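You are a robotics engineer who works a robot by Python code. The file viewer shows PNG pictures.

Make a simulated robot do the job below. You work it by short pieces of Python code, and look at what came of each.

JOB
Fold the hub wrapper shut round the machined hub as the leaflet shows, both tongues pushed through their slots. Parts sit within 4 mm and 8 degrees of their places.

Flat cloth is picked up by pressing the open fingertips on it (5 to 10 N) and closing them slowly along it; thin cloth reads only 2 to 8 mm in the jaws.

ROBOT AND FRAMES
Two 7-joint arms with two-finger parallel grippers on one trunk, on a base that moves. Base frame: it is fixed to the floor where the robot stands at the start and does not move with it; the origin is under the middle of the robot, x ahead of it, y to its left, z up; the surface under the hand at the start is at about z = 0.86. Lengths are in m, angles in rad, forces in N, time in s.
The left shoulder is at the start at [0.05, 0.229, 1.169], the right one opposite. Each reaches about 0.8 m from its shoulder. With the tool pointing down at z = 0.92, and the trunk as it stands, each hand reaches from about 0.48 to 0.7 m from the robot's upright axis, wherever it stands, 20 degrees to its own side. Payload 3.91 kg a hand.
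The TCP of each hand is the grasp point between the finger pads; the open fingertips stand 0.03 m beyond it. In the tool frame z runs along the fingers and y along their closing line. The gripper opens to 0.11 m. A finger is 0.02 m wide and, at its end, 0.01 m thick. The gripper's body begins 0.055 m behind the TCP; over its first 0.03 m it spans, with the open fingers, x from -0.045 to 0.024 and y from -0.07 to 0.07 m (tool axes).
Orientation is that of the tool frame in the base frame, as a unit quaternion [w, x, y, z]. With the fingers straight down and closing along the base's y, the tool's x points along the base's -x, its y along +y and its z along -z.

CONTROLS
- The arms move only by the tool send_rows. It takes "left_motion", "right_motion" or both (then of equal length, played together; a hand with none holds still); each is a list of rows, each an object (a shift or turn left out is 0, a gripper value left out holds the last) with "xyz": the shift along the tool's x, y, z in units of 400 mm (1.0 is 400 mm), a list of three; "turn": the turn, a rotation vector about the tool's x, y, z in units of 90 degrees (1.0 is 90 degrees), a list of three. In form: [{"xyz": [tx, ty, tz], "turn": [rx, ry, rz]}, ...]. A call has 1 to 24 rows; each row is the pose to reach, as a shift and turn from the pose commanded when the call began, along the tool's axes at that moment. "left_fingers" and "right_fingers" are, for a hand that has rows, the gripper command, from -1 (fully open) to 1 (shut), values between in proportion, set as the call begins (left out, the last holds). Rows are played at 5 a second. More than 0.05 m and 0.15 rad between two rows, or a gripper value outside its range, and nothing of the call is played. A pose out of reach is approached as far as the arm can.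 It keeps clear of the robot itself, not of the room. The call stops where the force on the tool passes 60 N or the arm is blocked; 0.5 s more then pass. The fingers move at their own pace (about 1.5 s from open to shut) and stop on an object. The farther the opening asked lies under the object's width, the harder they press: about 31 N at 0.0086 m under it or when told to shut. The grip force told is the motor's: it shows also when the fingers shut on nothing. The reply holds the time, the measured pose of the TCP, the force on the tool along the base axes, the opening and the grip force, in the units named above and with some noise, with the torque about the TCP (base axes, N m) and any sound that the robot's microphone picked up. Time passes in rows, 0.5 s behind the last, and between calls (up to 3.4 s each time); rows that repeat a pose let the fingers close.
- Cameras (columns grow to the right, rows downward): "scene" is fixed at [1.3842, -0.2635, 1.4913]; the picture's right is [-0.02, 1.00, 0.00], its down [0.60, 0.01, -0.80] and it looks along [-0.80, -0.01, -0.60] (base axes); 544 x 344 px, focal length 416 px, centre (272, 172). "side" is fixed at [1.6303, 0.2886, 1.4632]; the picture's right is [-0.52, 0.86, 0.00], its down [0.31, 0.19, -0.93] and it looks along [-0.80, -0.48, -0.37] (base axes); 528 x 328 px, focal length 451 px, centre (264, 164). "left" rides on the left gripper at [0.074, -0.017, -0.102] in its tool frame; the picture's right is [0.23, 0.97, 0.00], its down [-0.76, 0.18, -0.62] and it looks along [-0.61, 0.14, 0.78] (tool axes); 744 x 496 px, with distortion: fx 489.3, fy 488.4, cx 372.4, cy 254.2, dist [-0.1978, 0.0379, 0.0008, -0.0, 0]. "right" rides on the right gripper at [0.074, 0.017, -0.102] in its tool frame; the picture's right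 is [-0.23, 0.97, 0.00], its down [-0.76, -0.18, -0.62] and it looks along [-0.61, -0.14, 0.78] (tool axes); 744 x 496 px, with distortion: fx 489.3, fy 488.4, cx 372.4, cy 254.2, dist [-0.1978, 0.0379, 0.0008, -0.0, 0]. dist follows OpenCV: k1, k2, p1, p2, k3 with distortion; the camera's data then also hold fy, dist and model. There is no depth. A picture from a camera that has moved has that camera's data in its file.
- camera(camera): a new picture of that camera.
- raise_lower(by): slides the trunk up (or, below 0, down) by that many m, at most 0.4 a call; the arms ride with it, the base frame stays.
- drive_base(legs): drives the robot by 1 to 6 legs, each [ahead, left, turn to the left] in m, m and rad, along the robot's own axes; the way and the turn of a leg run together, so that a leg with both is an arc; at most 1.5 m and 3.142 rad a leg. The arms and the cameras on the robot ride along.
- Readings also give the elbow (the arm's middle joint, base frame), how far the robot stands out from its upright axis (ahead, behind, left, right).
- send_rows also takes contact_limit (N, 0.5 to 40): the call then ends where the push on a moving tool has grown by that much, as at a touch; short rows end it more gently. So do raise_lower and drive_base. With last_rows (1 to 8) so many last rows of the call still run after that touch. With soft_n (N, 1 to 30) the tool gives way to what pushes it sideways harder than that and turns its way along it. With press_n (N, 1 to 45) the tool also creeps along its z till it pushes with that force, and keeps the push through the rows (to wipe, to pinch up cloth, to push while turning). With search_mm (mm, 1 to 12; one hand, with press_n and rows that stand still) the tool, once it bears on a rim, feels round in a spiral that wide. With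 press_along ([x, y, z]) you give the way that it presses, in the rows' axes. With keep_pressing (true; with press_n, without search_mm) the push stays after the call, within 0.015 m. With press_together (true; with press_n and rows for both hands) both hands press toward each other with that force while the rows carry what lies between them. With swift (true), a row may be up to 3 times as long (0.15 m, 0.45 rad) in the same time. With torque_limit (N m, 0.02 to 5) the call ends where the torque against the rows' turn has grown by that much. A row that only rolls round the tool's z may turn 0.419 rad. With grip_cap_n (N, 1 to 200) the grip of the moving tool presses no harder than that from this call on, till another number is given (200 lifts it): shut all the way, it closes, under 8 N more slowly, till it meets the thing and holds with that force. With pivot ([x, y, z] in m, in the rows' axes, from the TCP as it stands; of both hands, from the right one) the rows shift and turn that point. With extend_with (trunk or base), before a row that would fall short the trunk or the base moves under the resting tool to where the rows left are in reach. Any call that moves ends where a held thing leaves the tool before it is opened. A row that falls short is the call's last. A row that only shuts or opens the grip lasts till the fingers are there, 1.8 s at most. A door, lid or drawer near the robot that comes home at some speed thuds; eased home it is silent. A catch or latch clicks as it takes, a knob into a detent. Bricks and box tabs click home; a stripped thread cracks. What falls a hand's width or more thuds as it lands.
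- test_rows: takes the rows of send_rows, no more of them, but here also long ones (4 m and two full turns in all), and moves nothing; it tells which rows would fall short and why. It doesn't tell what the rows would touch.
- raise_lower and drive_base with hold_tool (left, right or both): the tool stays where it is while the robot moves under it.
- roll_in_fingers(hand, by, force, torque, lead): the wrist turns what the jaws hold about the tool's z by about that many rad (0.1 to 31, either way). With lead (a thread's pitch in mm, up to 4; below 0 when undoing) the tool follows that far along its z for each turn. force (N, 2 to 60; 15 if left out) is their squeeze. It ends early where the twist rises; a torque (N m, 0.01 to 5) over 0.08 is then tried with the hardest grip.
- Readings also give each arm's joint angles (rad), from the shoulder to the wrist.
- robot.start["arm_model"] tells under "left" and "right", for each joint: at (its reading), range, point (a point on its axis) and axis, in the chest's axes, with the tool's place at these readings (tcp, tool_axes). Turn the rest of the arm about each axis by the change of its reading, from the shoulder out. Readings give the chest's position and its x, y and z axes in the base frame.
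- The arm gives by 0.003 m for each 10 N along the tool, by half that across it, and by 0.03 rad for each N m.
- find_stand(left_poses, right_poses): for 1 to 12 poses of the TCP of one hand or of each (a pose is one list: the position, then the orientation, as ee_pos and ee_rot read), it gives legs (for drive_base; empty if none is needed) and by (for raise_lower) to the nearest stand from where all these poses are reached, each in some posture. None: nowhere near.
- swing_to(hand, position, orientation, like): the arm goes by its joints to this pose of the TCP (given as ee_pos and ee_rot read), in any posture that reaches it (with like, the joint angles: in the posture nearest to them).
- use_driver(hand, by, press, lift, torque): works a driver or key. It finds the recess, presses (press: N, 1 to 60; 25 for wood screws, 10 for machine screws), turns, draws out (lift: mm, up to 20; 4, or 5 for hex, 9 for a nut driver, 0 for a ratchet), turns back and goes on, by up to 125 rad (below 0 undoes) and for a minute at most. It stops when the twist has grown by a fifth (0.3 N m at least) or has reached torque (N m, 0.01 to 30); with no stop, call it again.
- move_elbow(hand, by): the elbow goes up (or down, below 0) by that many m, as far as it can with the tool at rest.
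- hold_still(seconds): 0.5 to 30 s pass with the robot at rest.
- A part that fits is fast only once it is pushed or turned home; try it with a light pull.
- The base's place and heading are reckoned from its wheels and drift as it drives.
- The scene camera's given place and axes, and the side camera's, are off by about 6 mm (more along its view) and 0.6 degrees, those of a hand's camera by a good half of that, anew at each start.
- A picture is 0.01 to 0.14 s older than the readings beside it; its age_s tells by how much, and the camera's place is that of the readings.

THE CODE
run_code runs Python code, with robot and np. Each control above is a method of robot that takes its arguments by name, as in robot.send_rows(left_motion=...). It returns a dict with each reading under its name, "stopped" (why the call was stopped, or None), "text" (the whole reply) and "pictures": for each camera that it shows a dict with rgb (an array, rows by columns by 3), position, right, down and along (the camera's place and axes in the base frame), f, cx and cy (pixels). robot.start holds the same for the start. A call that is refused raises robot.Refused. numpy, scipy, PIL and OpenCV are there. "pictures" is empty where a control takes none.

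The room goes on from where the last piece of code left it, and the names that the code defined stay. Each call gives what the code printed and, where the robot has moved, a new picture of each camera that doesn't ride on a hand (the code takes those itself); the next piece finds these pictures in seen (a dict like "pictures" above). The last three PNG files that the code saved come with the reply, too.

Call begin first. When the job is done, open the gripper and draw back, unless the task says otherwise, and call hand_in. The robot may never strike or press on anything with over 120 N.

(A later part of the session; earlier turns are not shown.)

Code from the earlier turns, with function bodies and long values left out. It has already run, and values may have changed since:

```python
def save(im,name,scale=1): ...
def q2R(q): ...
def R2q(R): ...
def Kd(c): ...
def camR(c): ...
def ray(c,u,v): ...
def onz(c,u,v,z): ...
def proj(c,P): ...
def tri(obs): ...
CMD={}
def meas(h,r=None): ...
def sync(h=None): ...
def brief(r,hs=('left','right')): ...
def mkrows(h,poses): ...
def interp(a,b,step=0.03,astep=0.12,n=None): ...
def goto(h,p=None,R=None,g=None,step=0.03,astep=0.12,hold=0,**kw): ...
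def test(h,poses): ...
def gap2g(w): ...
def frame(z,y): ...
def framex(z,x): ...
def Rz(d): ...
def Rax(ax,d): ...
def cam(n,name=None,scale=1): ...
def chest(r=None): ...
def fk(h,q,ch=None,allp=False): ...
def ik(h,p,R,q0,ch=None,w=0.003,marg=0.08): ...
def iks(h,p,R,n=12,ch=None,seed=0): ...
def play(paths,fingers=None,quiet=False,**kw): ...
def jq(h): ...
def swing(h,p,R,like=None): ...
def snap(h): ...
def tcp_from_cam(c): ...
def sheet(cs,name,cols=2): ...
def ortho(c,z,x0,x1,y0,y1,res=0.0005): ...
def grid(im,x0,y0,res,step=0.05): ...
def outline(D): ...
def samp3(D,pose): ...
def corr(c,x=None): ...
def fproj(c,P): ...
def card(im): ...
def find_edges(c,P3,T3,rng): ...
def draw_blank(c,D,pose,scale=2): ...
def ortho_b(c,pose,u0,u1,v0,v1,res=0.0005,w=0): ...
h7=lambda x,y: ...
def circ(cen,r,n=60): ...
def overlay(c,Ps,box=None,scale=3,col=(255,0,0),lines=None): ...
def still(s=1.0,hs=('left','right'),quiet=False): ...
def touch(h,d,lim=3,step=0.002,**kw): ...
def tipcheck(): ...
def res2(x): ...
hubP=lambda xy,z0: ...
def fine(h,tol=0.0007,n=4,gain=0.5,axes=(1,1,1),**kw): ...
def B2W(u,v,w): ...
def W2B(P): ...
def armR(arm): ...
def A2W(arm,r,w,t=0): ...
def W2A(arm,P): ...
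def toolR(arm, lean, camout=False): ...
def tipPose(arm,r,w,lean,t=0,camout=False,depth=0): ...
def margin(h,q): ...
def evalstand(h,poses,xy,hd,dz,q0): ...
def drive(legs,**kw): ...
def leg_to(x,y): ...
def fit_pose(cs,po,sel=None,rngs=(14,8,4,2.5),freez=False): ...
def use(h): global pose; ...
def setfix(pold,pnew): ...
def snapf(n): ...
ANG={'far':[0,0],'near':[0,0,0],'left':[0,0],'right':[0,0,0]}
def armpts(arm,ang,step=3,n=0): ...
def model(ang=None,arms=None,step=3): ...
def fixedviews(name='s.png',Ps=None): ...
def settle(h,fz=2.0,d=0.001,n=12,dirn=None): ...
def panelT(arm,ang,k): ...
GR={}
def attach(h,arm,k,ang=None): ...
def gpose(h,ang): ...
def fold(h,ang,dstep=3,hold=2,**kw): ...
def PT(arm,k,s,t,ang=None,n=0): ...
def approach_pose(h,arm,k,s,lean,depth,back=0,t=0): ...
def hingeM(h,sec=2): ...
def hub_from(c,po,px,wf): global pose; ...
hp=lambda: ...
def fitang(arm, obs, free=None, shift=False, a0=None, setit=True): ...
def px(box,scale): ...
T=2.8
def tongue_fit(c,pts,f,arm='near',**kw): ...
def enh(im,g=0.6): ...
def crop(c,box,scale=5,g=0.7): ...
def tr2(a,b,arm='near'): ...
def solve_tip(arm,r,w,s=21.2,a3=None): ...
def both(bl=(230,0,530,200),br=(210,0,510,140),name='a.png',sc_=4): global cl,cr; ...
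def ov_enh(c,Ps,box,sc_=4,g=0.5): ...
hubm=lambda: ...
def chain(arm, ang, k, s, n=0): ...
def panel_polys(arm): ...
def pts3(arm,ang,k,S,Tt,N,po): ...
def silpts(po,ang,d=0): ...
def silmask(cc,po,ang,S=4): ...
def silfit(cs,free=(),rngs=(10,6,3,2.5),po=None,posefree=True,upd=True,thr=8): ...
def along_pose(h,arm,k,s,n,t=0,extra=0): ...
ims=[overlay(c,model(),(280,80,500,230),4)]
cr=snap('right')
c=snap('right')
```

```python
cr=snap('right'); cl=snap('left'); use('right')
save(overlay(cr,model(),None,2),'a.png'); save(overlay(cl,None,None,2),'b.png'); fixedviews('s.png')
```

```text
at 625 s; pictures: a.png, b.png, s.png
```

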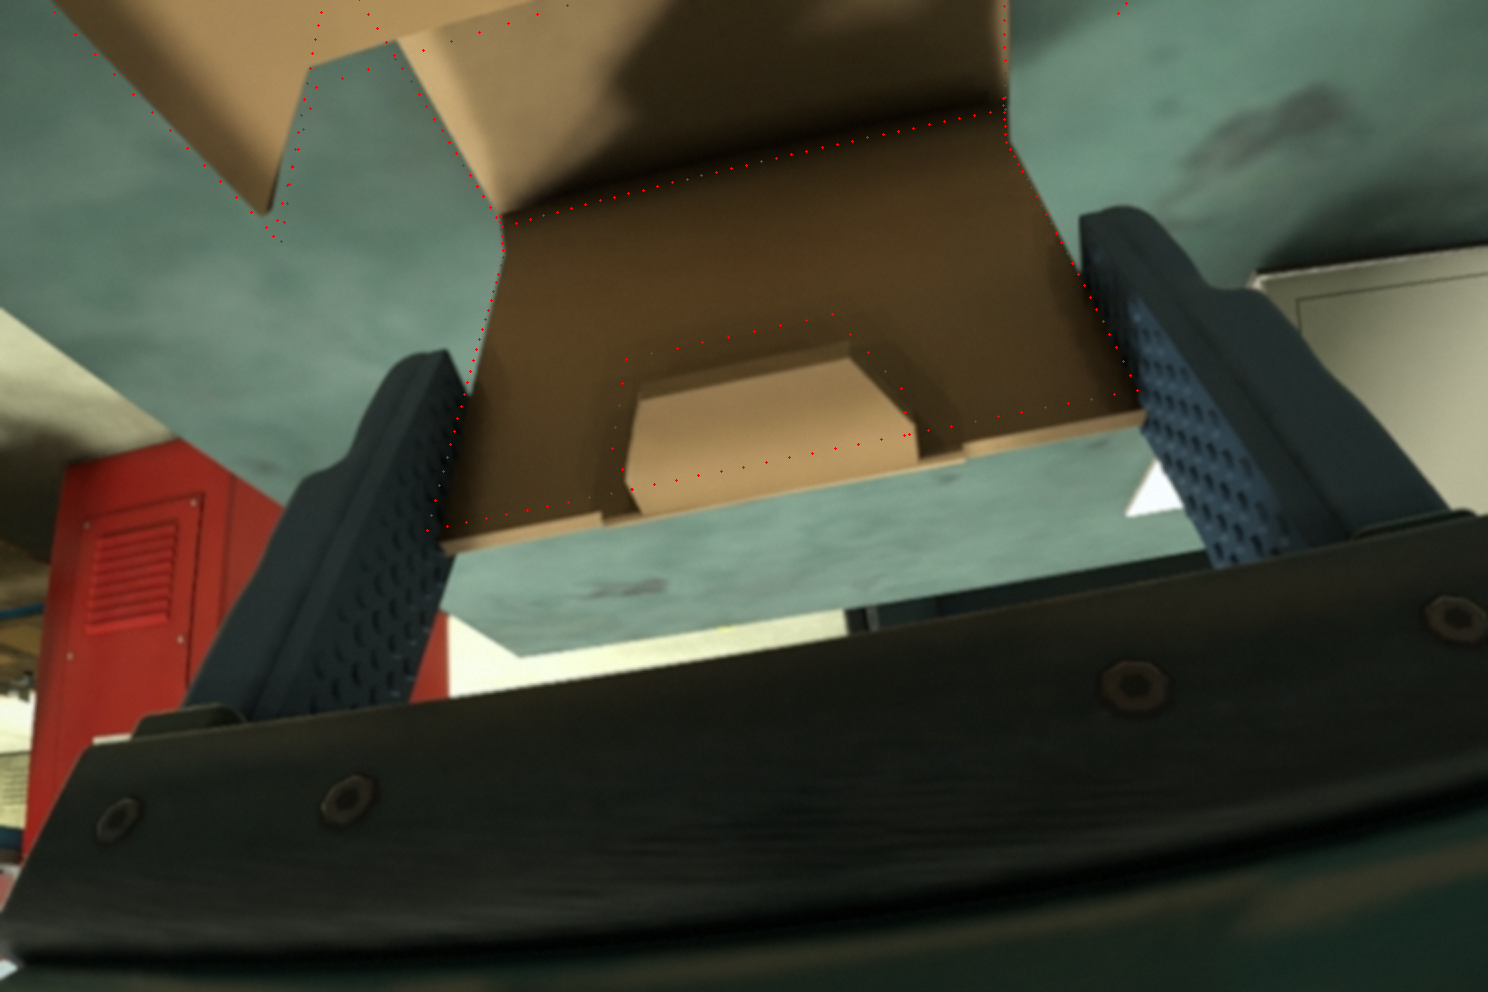

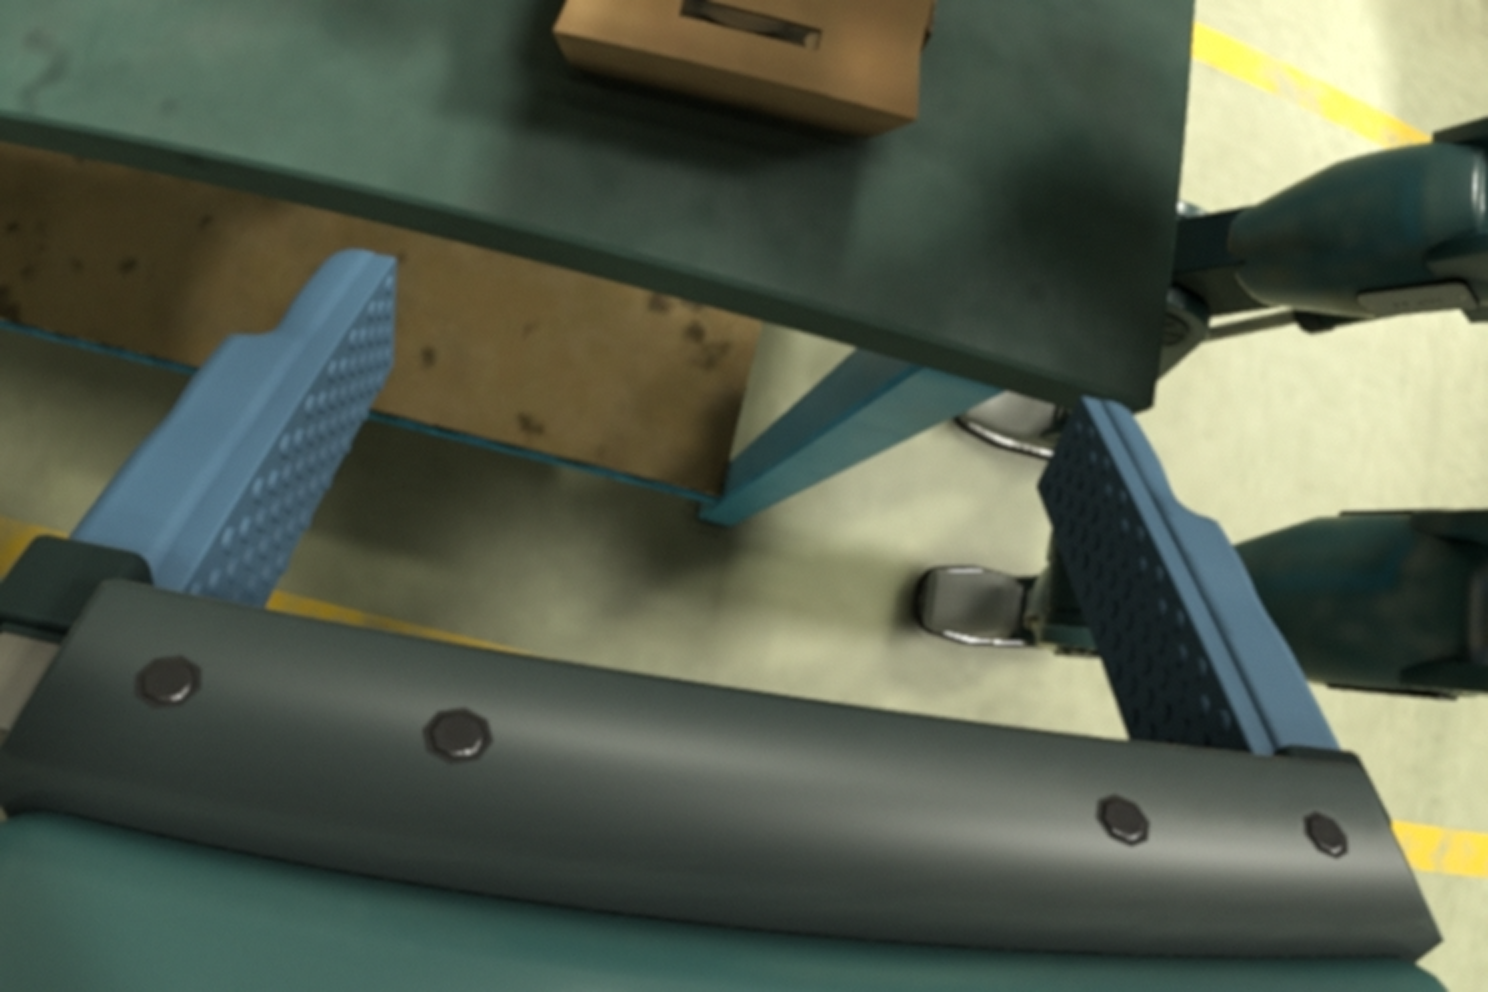

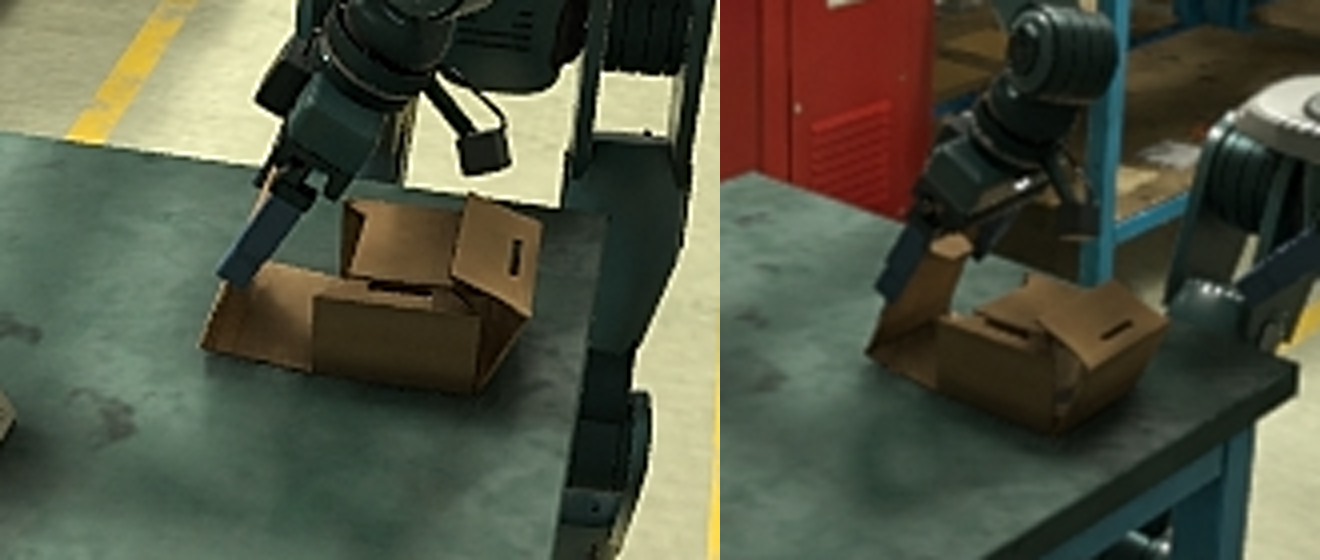

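```python
print(GR['right'])
r=fold('right',[5,84,89],dstep=3,hold=3)
cr=snap('right'); use('right'); save(overlay(cr,model(),None,2),'a.png')
print(r['right_force'],r['right_moment'])
```

```text
{'arm': 'right', 'k': 1, 'p': array([0.0906, 0.0013, 0.003 ]), 'R': array([[-0.125 , -0.0037, -0.9921],
       [-0.0014,  1.    , -0.0035],
       [ 0.9921,  0.0009, -0.1251]])}
t=627.8 stopped=None
  right p=[ 0.5322 -0.296   0.9593] F=[ 1.2  2.2 -0.1] M=[ 0.13 -0.22 -0.27] gap=0.0940 g=18.2
[1.2, 2.2, -0.1] [0.13, -0.22, -0.27]
at 628 s; pictures: scene, side, a.png
```

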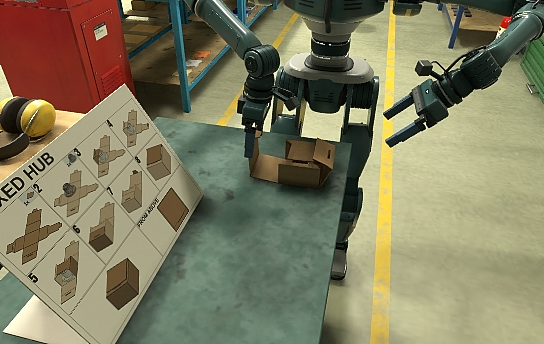

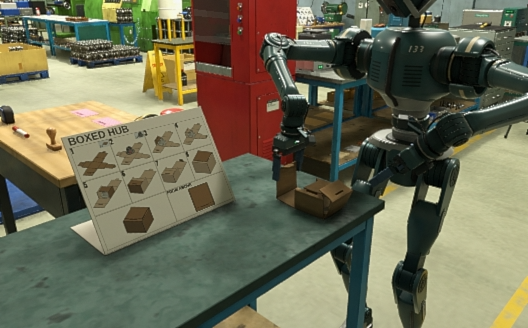

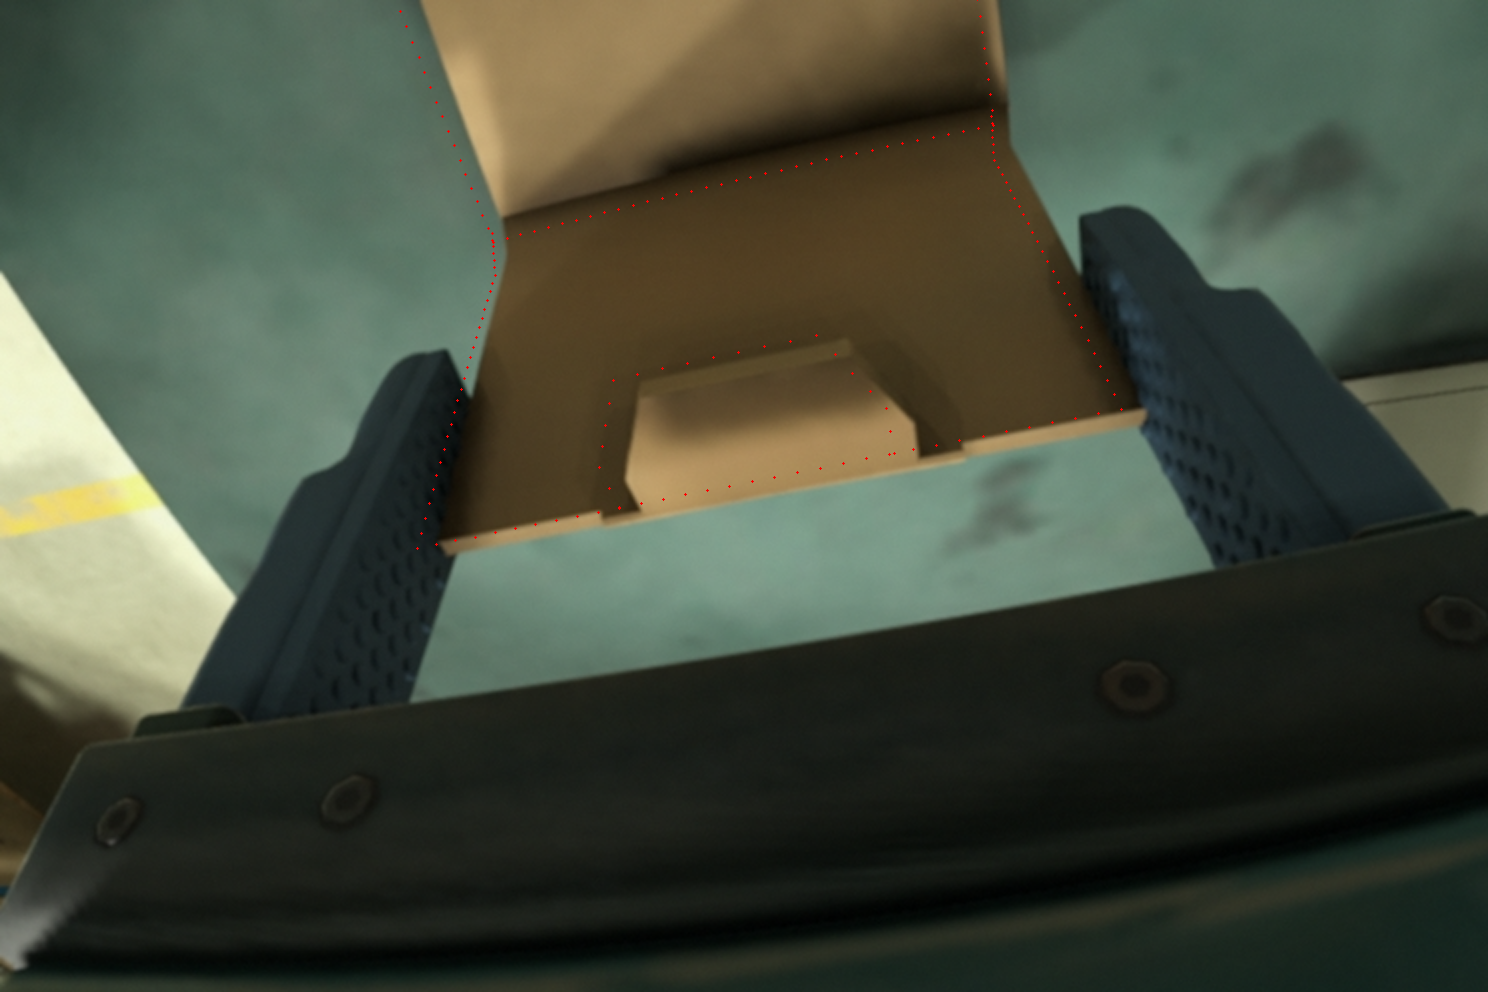

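```python
r=goto('right',g=-1,hold=6)
cr=snap('right'); save(overlay(cr,None,None,1.5),'b.png')
p,R=CMD['right']; r=goto('right',p-R[:,2]*0.085,step=0.015,hold=1)
cr=snap('right'); use('right'); save(overlay(cr,model(),None,2),'a.png')
```

```text
t=629.9 stopped=None
  right p=[ 0.5303 -0.296   0.9594] F=[ 0.5 -0.3 -1.4] M=[ 0.02  0.   -0.01] gap=0.1096 g=0.0
t=631.5 stopped=None
  right p=[ 0.5338 -0.2889  1.0441] F=[-0.2 -0.1  0.6] M=[-0.01 -0.02  0.03] gap=0.1096 g=0.1
at 632 s; pictures: scene, side, b.png, a.png
```

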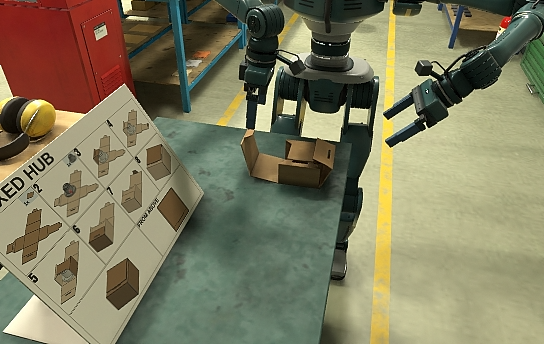

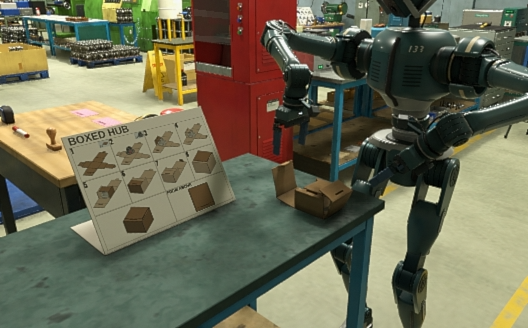

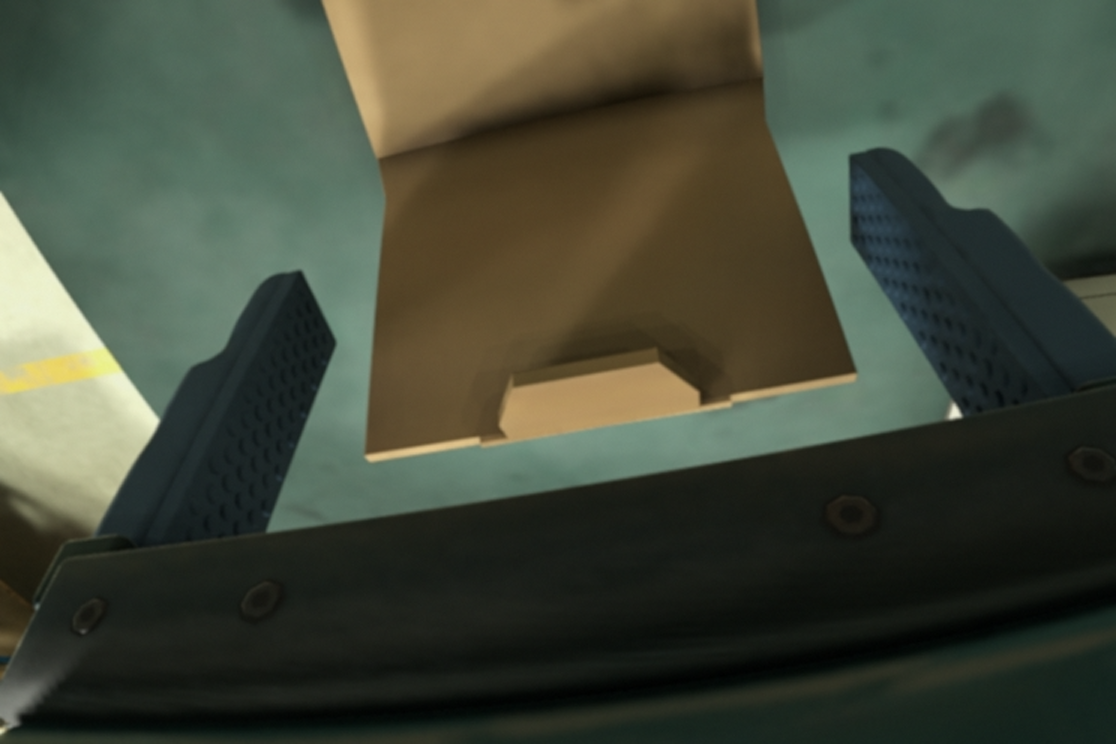

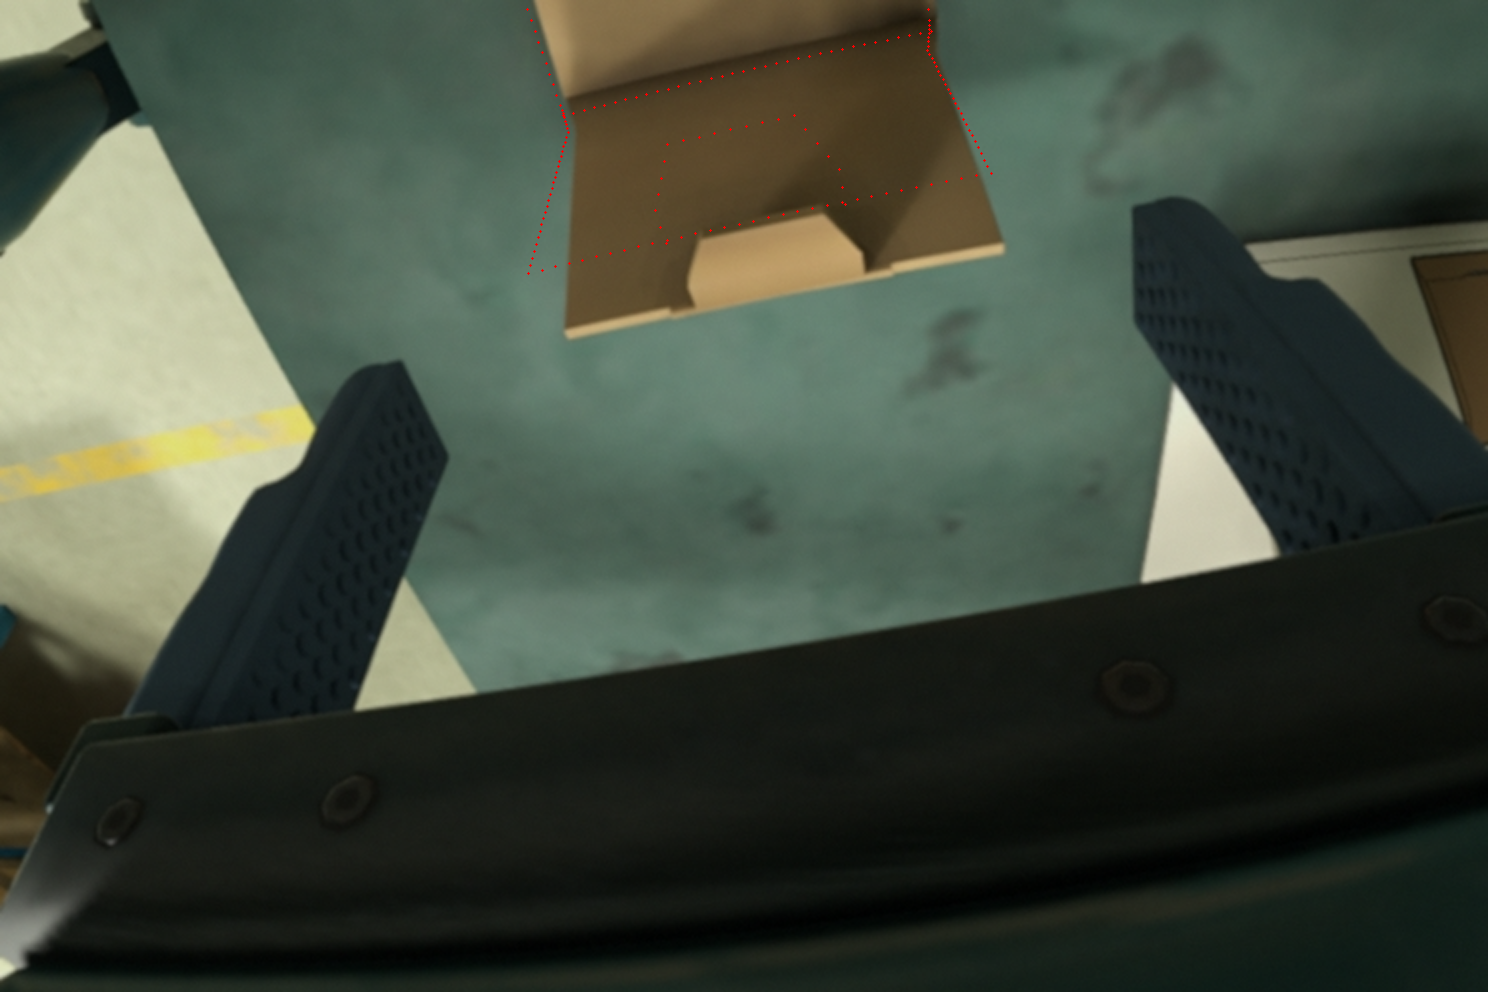

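```python
use('right')
p,R=tipPose('right',130,135,-45)
test('right',[(p,R)])
r=goto('right',p,R,hold=2)
ANG['right']=[4,74,89]
cr=snap('right'); save(overlay(cr,model(),None,2),'a.png')
```

```text
every row is in reach
t=633.7 stopped=None
  right p=[ 0.5255 -0.3286  1.0196] F=[ 0.5  0.1 -0.7] M=[ 0.04 -0.01 -0.02] gap=0.1096 g=0.1
at 634 s; pictures: scene, side, a.png
```

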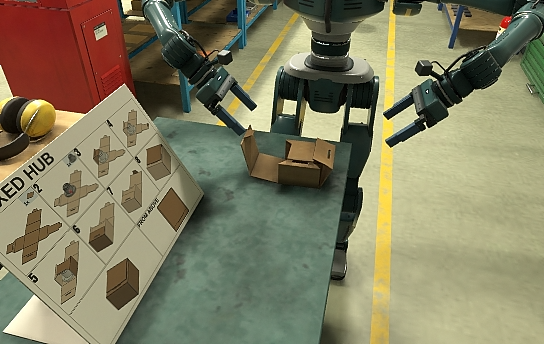

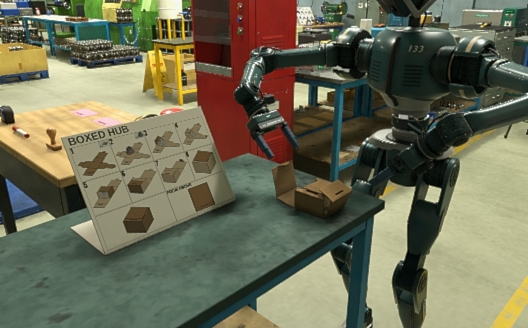

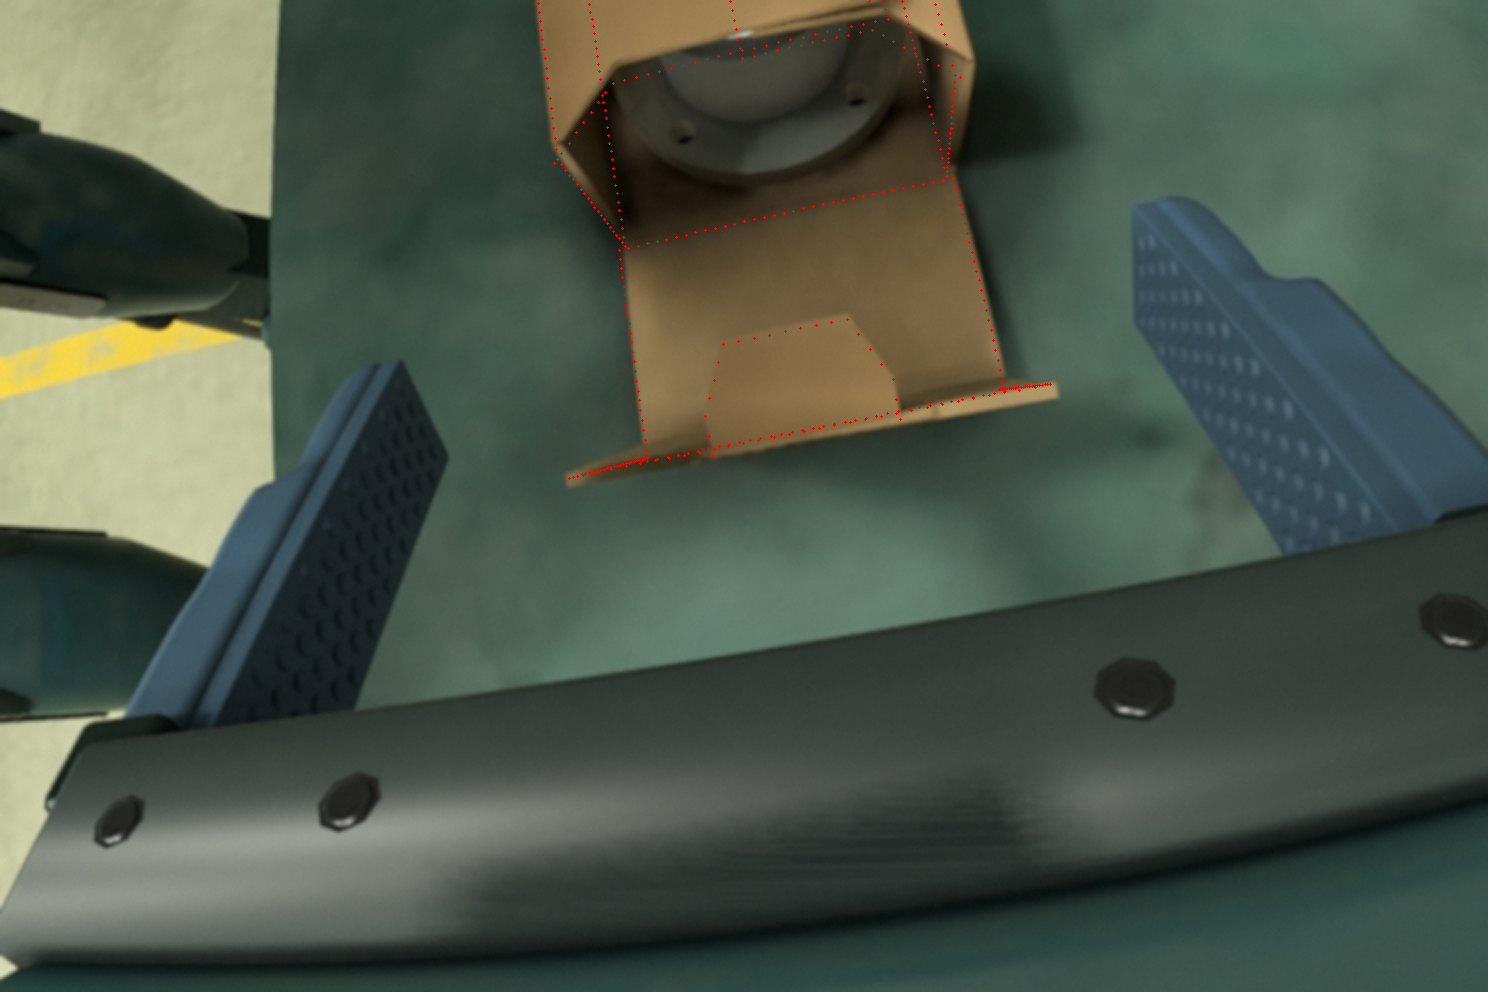

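```python
c1=cr
p,R=tipPose('right',95,150,-50)
r=goto('right',p,R,hold=2)
c2=snap('right')
silfit([c1,c2],[('right',0),('right',1),('right',2)],rngs=(6,3,2.5))
save(overlay(c2,model(),(150,0,650,400),3),'a.png')
save(overlay(c1,model(),(200,0,600,280),3),'b.png')
```

```text
t=634.5 stopped=None
  right p=[ 0.5298 -0.2963  1.0315] F=[ 0.5  0.1 -0.3] M=[ 0.01 -0.02 -0.02] gap=0.1096 g=0.1
silfit [ 0.549  -0.1763  0.8635 -8.7677] {('right', 0): 8.6, ('right', 1): 67.0, ('right', 2): 89.0} med 0.58 [157, 142]
at 635 s; pictures: scene, side, a.png, b.png
```

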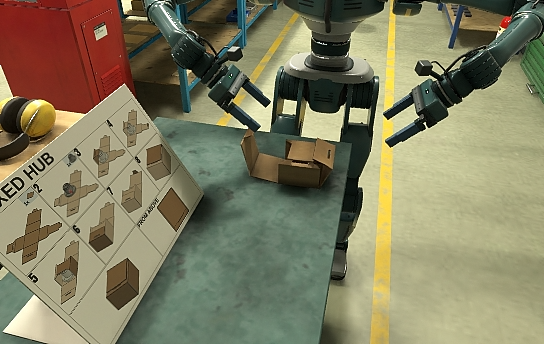

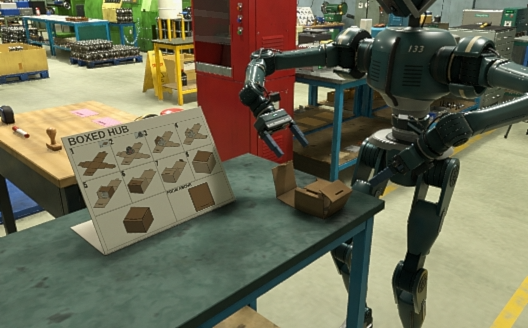

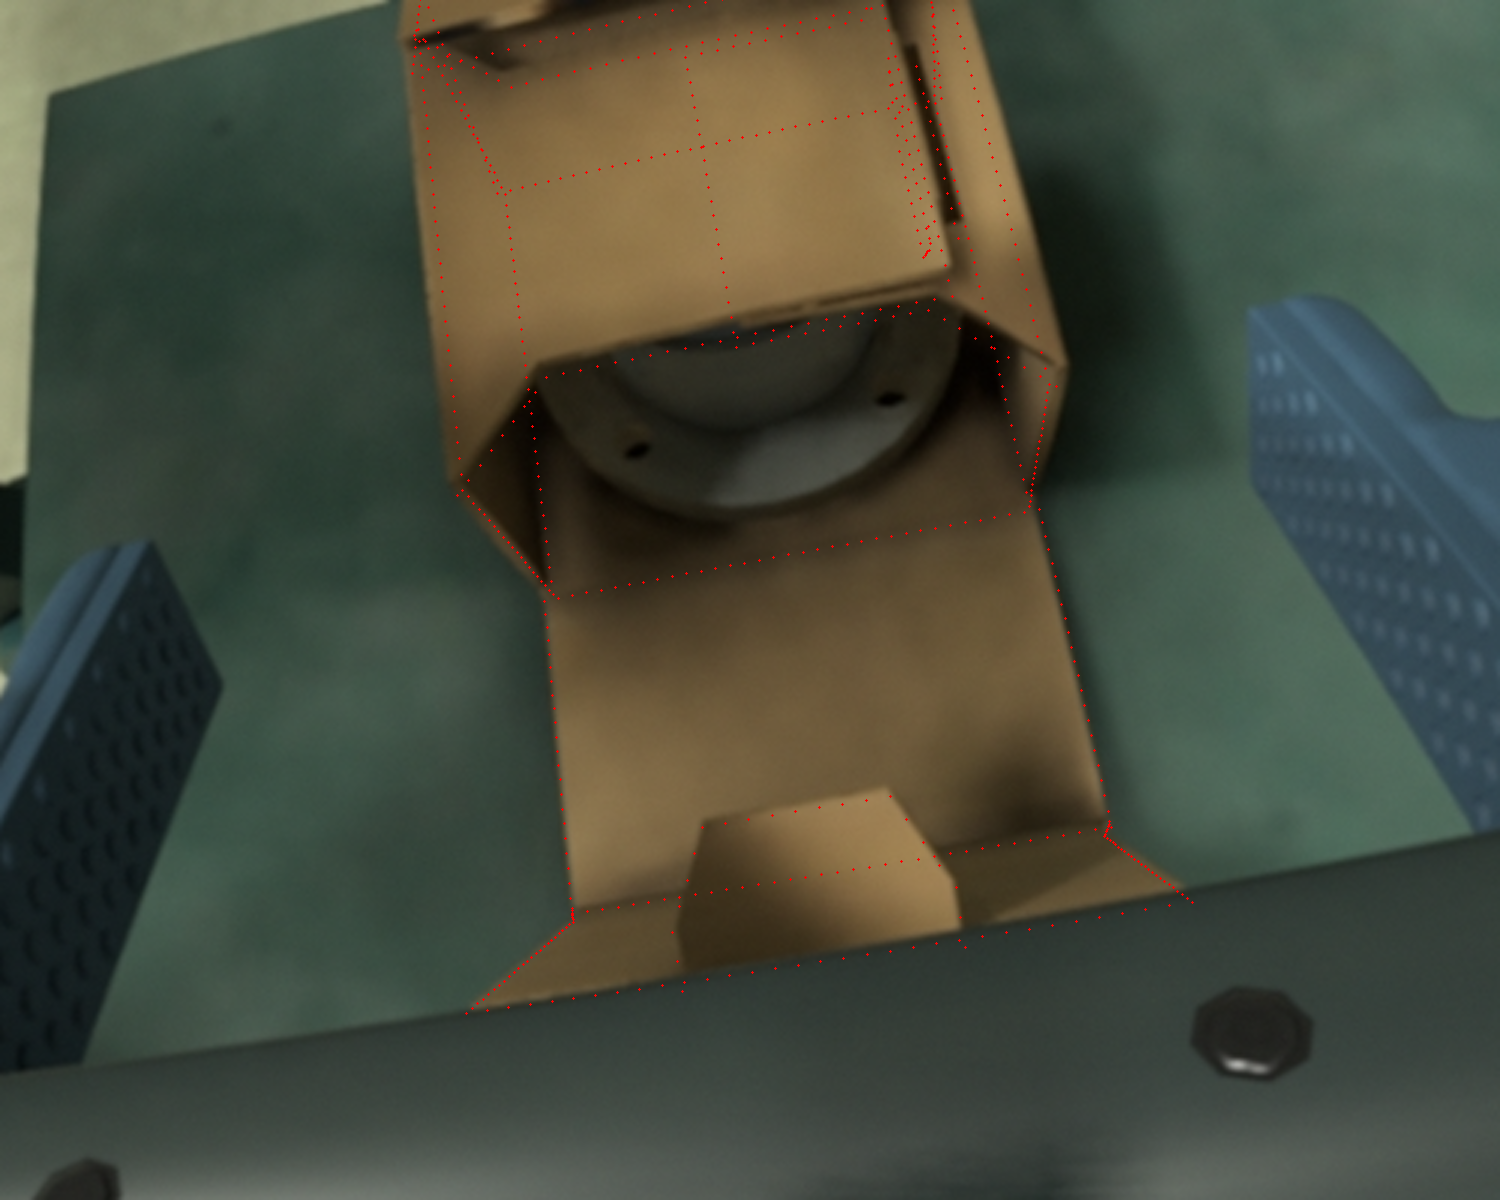

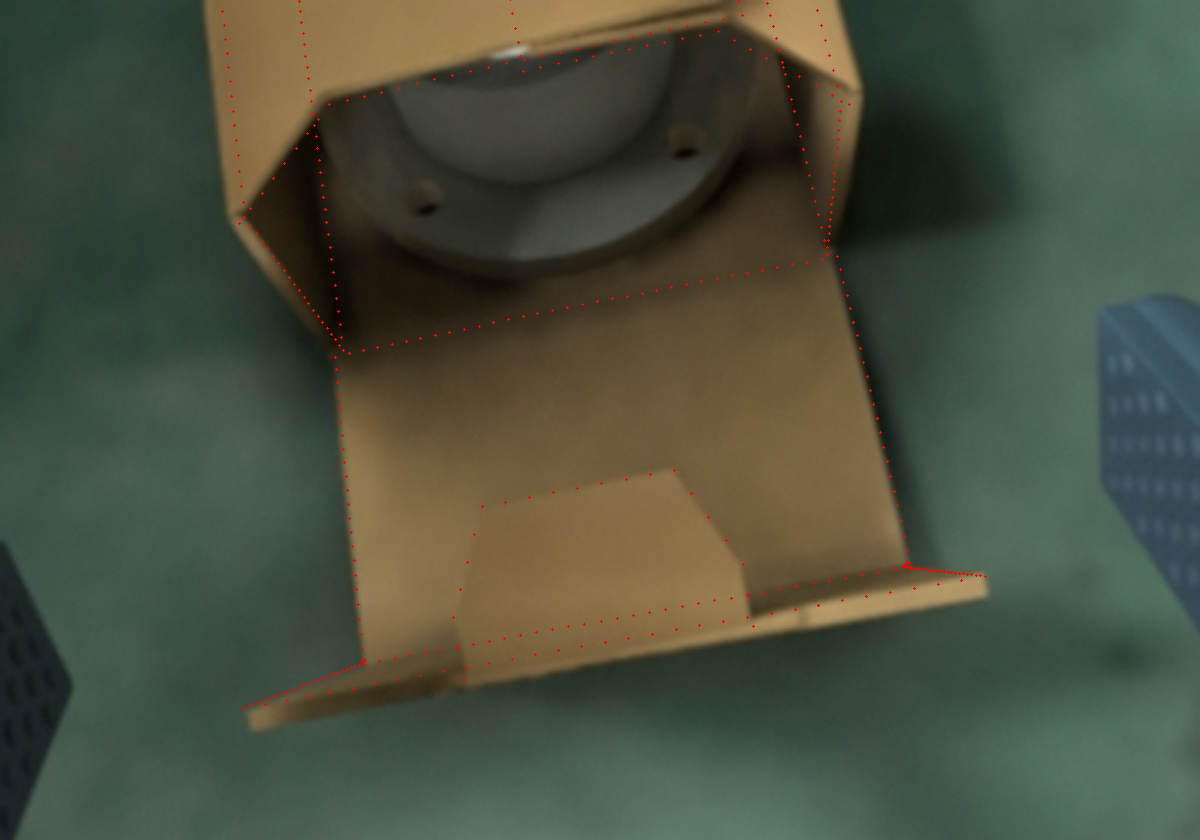

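```python
use('right')
pa=approach_pose('right','right',1,58,-72,7,back=30,t=1.0)
pg=approach_pose('right','right',1,58,-72,7,back=0,t=1.0)
p1=tipPose('right',165,130,-60)
print(pa[0],pg[0],W2A('right',pa[0]))
test('right',[p1,pa,pg])
```

```text
[ 0.522  -0.3576  0.9453] [ 0.5264 -0.3294  0.936 ] [183.3022   1.      82.7693]
every row is in reach
at 635 s; pictures: scene, side
```

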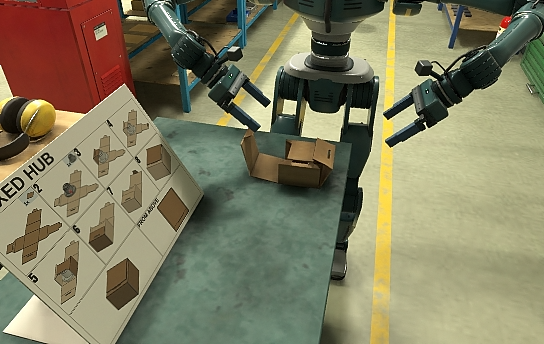

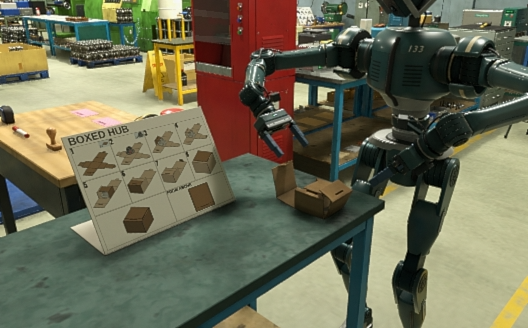

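```python
goto('right',*p1,step=0.025)
r=goto('right',*pa,step=0.015,hold=2); fine('right')
print(r['right_elbow'] if 'right_elbow' in r else r['text'])
cr=snap('right'); use('right'); save(overlay(cr,model(),None,2),'a.png')
```

```text
t=635.6 stopped=None
  right p=[ 0.5212 -0.3659  1.0078] F=[-0.8 -1.1  0.9] M=[ 0.01 -0.01 -0.01] gap=0.1096 g=0.1
t=637.2 stopped=None
  right p=[ 0.5214 -0.358   0.9451] F=[0.5 0.3 0. ] M=[0.01 0.   0.  ] gap=0.1096 g=0.1
  fine right [ 0.5214 -0.3582  0.9451] err mm [-0.6 -0.6 -0.2] ang [ 0.11 -0.11  0.07]
[0.2192, -0.5716, 1.1171]
at 640 s; pictures: scene, side, a.png
```

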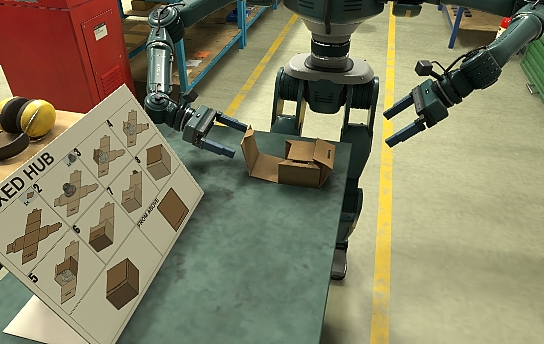

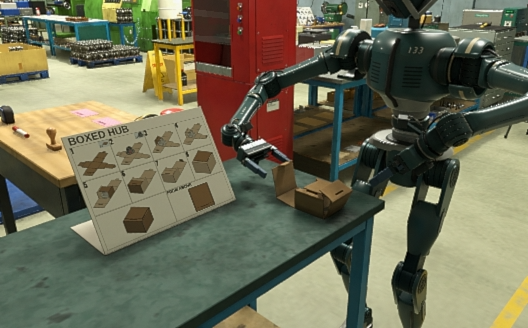

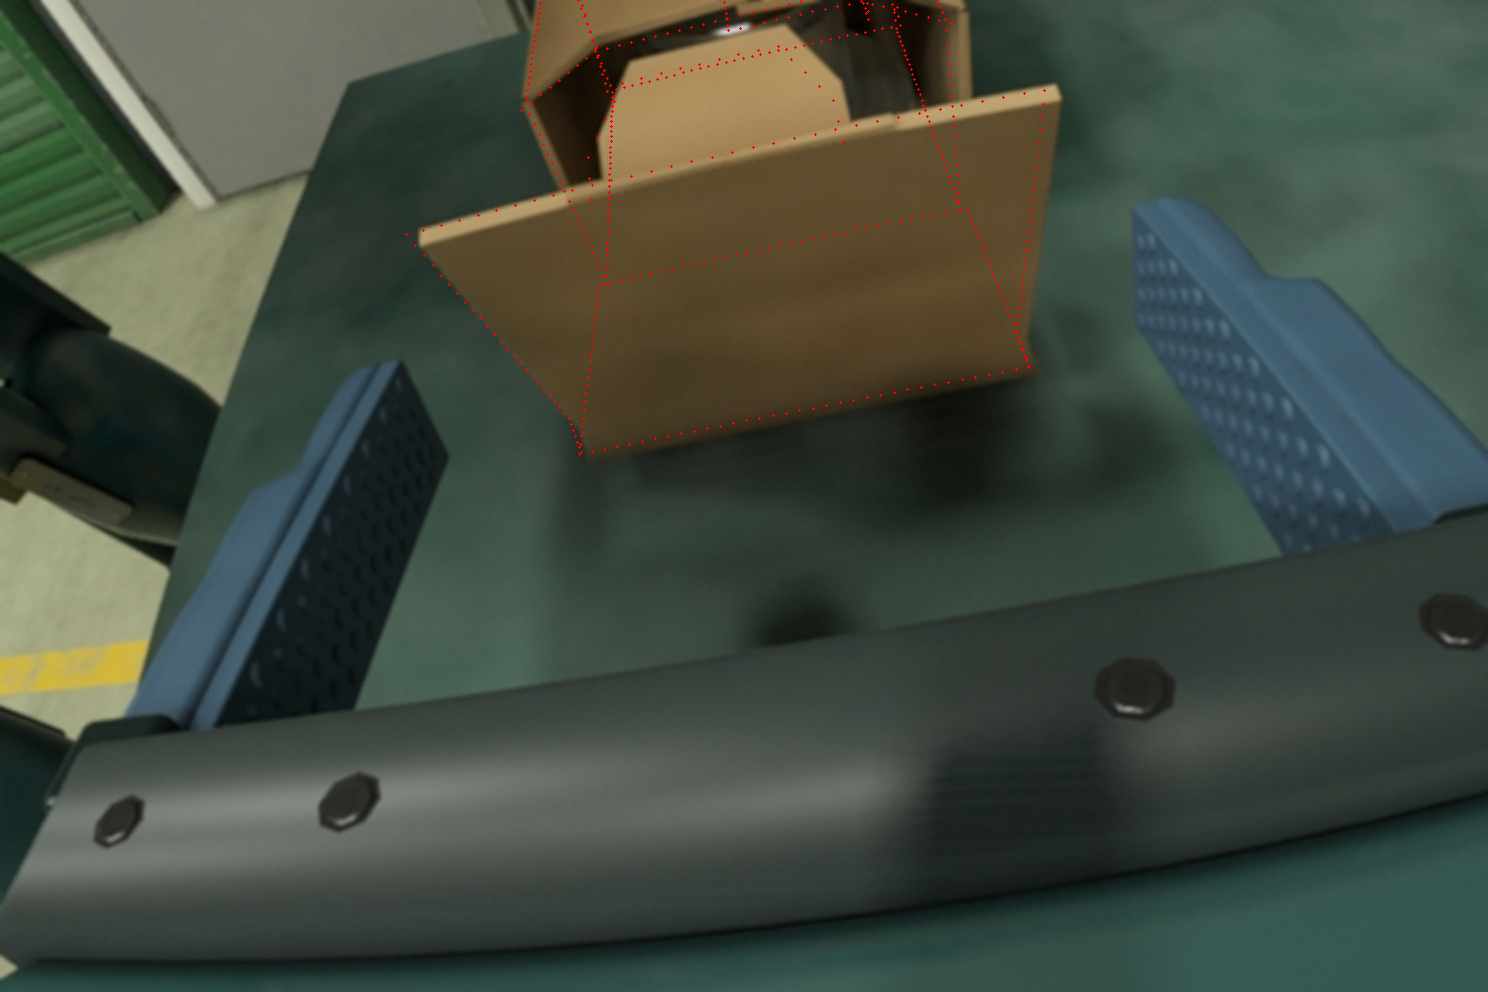

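```python
c3=cr
silfit([c3],[('right',0),('right',1)],rngs=(8,4,3,2.5),upd=False)
silfit([c1,c2,c3],[('right',0),('right',1),('right',2)],rngs=(8,4,3,2.5),upd=False)
silfit([c3,c1],[('right',0),('right',1),('right',2)],rngs=(8,4,3,2.5),upd=True)
save(overlay(c3,model(),(150,0,650,300),3),'a.png')
```

```text
silfit [ 0.5508 -0.1764  0.8635 -8.7726] {('right', 0): 8.7, ('right', 1): 67.1} med 0.25 [100]
silfit [ 0.5492 -0.1764  0.8635 -8.5103] {('right', 0): 9.3, ('right', 1): 66.0, ('right', 2): 89.0} med 0.95 [156, 145, 81]
silfit [ 0.5495 -0.1767  0.8635 -8.3351] {('right', 0): 9.2, ('right', 1): 66.4, ('right', 2): 89.0} med 1.32 [93, 143]
at 640 s; pictures: a.png
```

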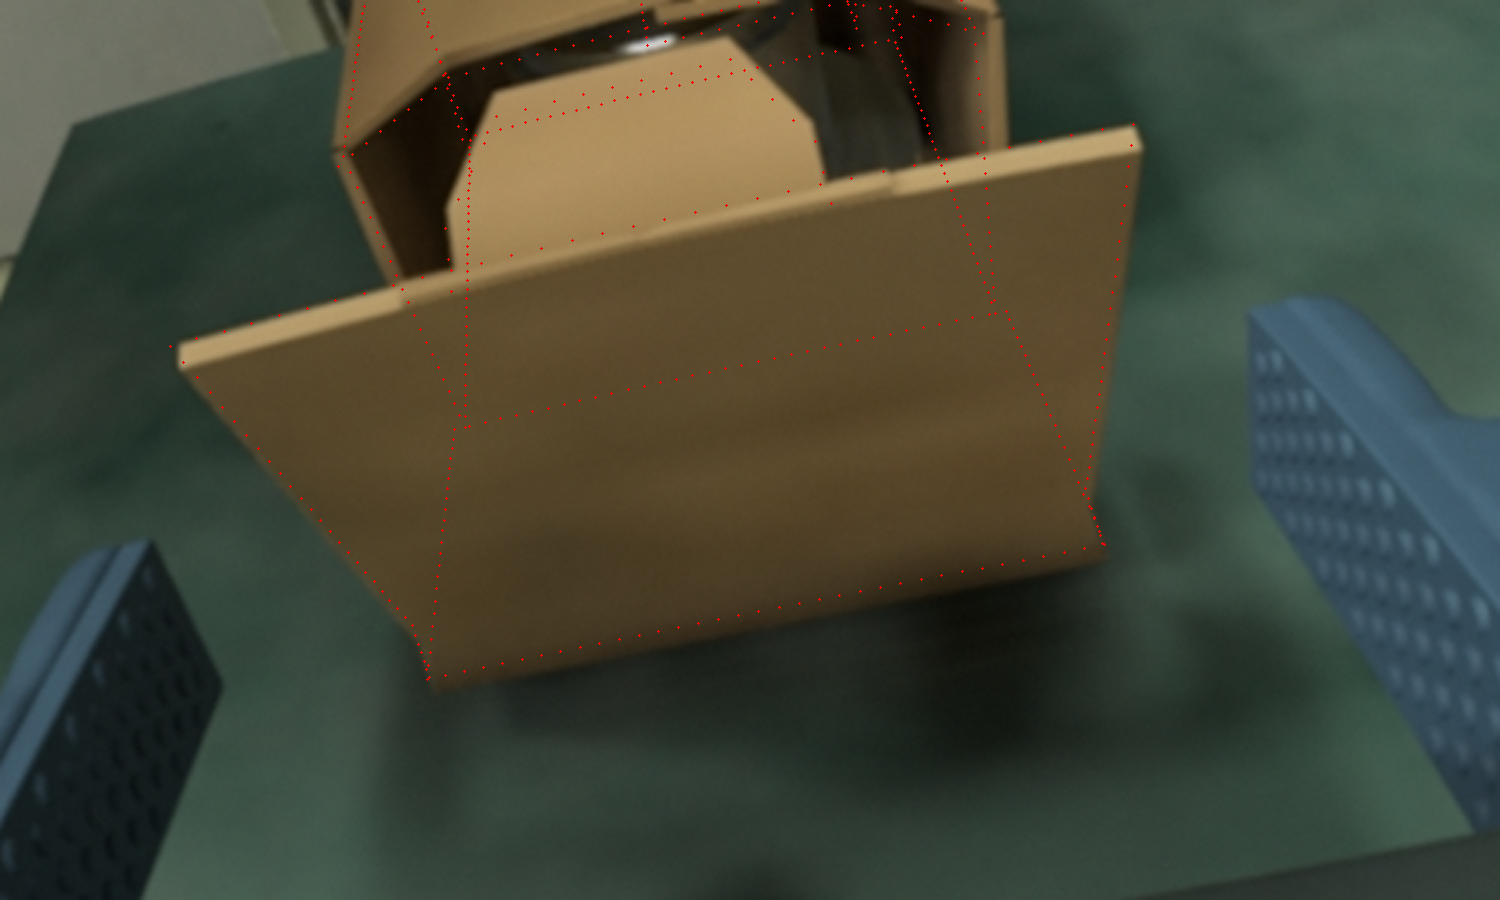

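```python
silfit([c3],[('right',0),('right',1)],rngs=(8,4,3,2.5))
pg=approach_pose('right','right',1,58,-72,7,back=0,t=0.7)
r=goto('right',*pg,step=0.008,hold=2); fine('right')
r=goto('right',g=gap2g(0.085),hold=8,grip_cap_n=20)
r=still(1.0,('right',))
attach('right','right',1)
cr=snap('right'); use('right'); save(overlay(cr,model(),None,2),'a.png')
```

```text
silfit [ 0.5508 -0.1764  0.8635 -8.7743] {('right', 0): 8.7, ('right', 1): 67.1} med 0.25 [99]
t=640.9 stopped=None
  right p=[ 0.5276 -0.3293  0.9369] F=[-0.1 -0.5 -0.8] M=[-0.01 -0.01  0.04] gap=0.1096 g=0.0
  fine right [ 0.5278 -0.329   0.9367] err mm [-0.1  0.3  0.5] ang [ 0.07 -0.02  0.25]
t=644.2 stopped=None
  right p=[ 0.5277 -0.329   0.9367] F=[ 0.6 -0.7  0.1] M=[0.   0.   0.01] gap=0.0940 g=17.7
t=645.2 stopped=None
  right p=[ 0.5277 -0.329   0.9367] F=[-0.3  0.5  0.3] M=[ 0.02  0.   -0.02] gap=0.0940 g=18.1
  attach: tip in panel frame (mm) [54.7  0.3  6.3]
at 645 s; pictures: scene, side, a.png
```

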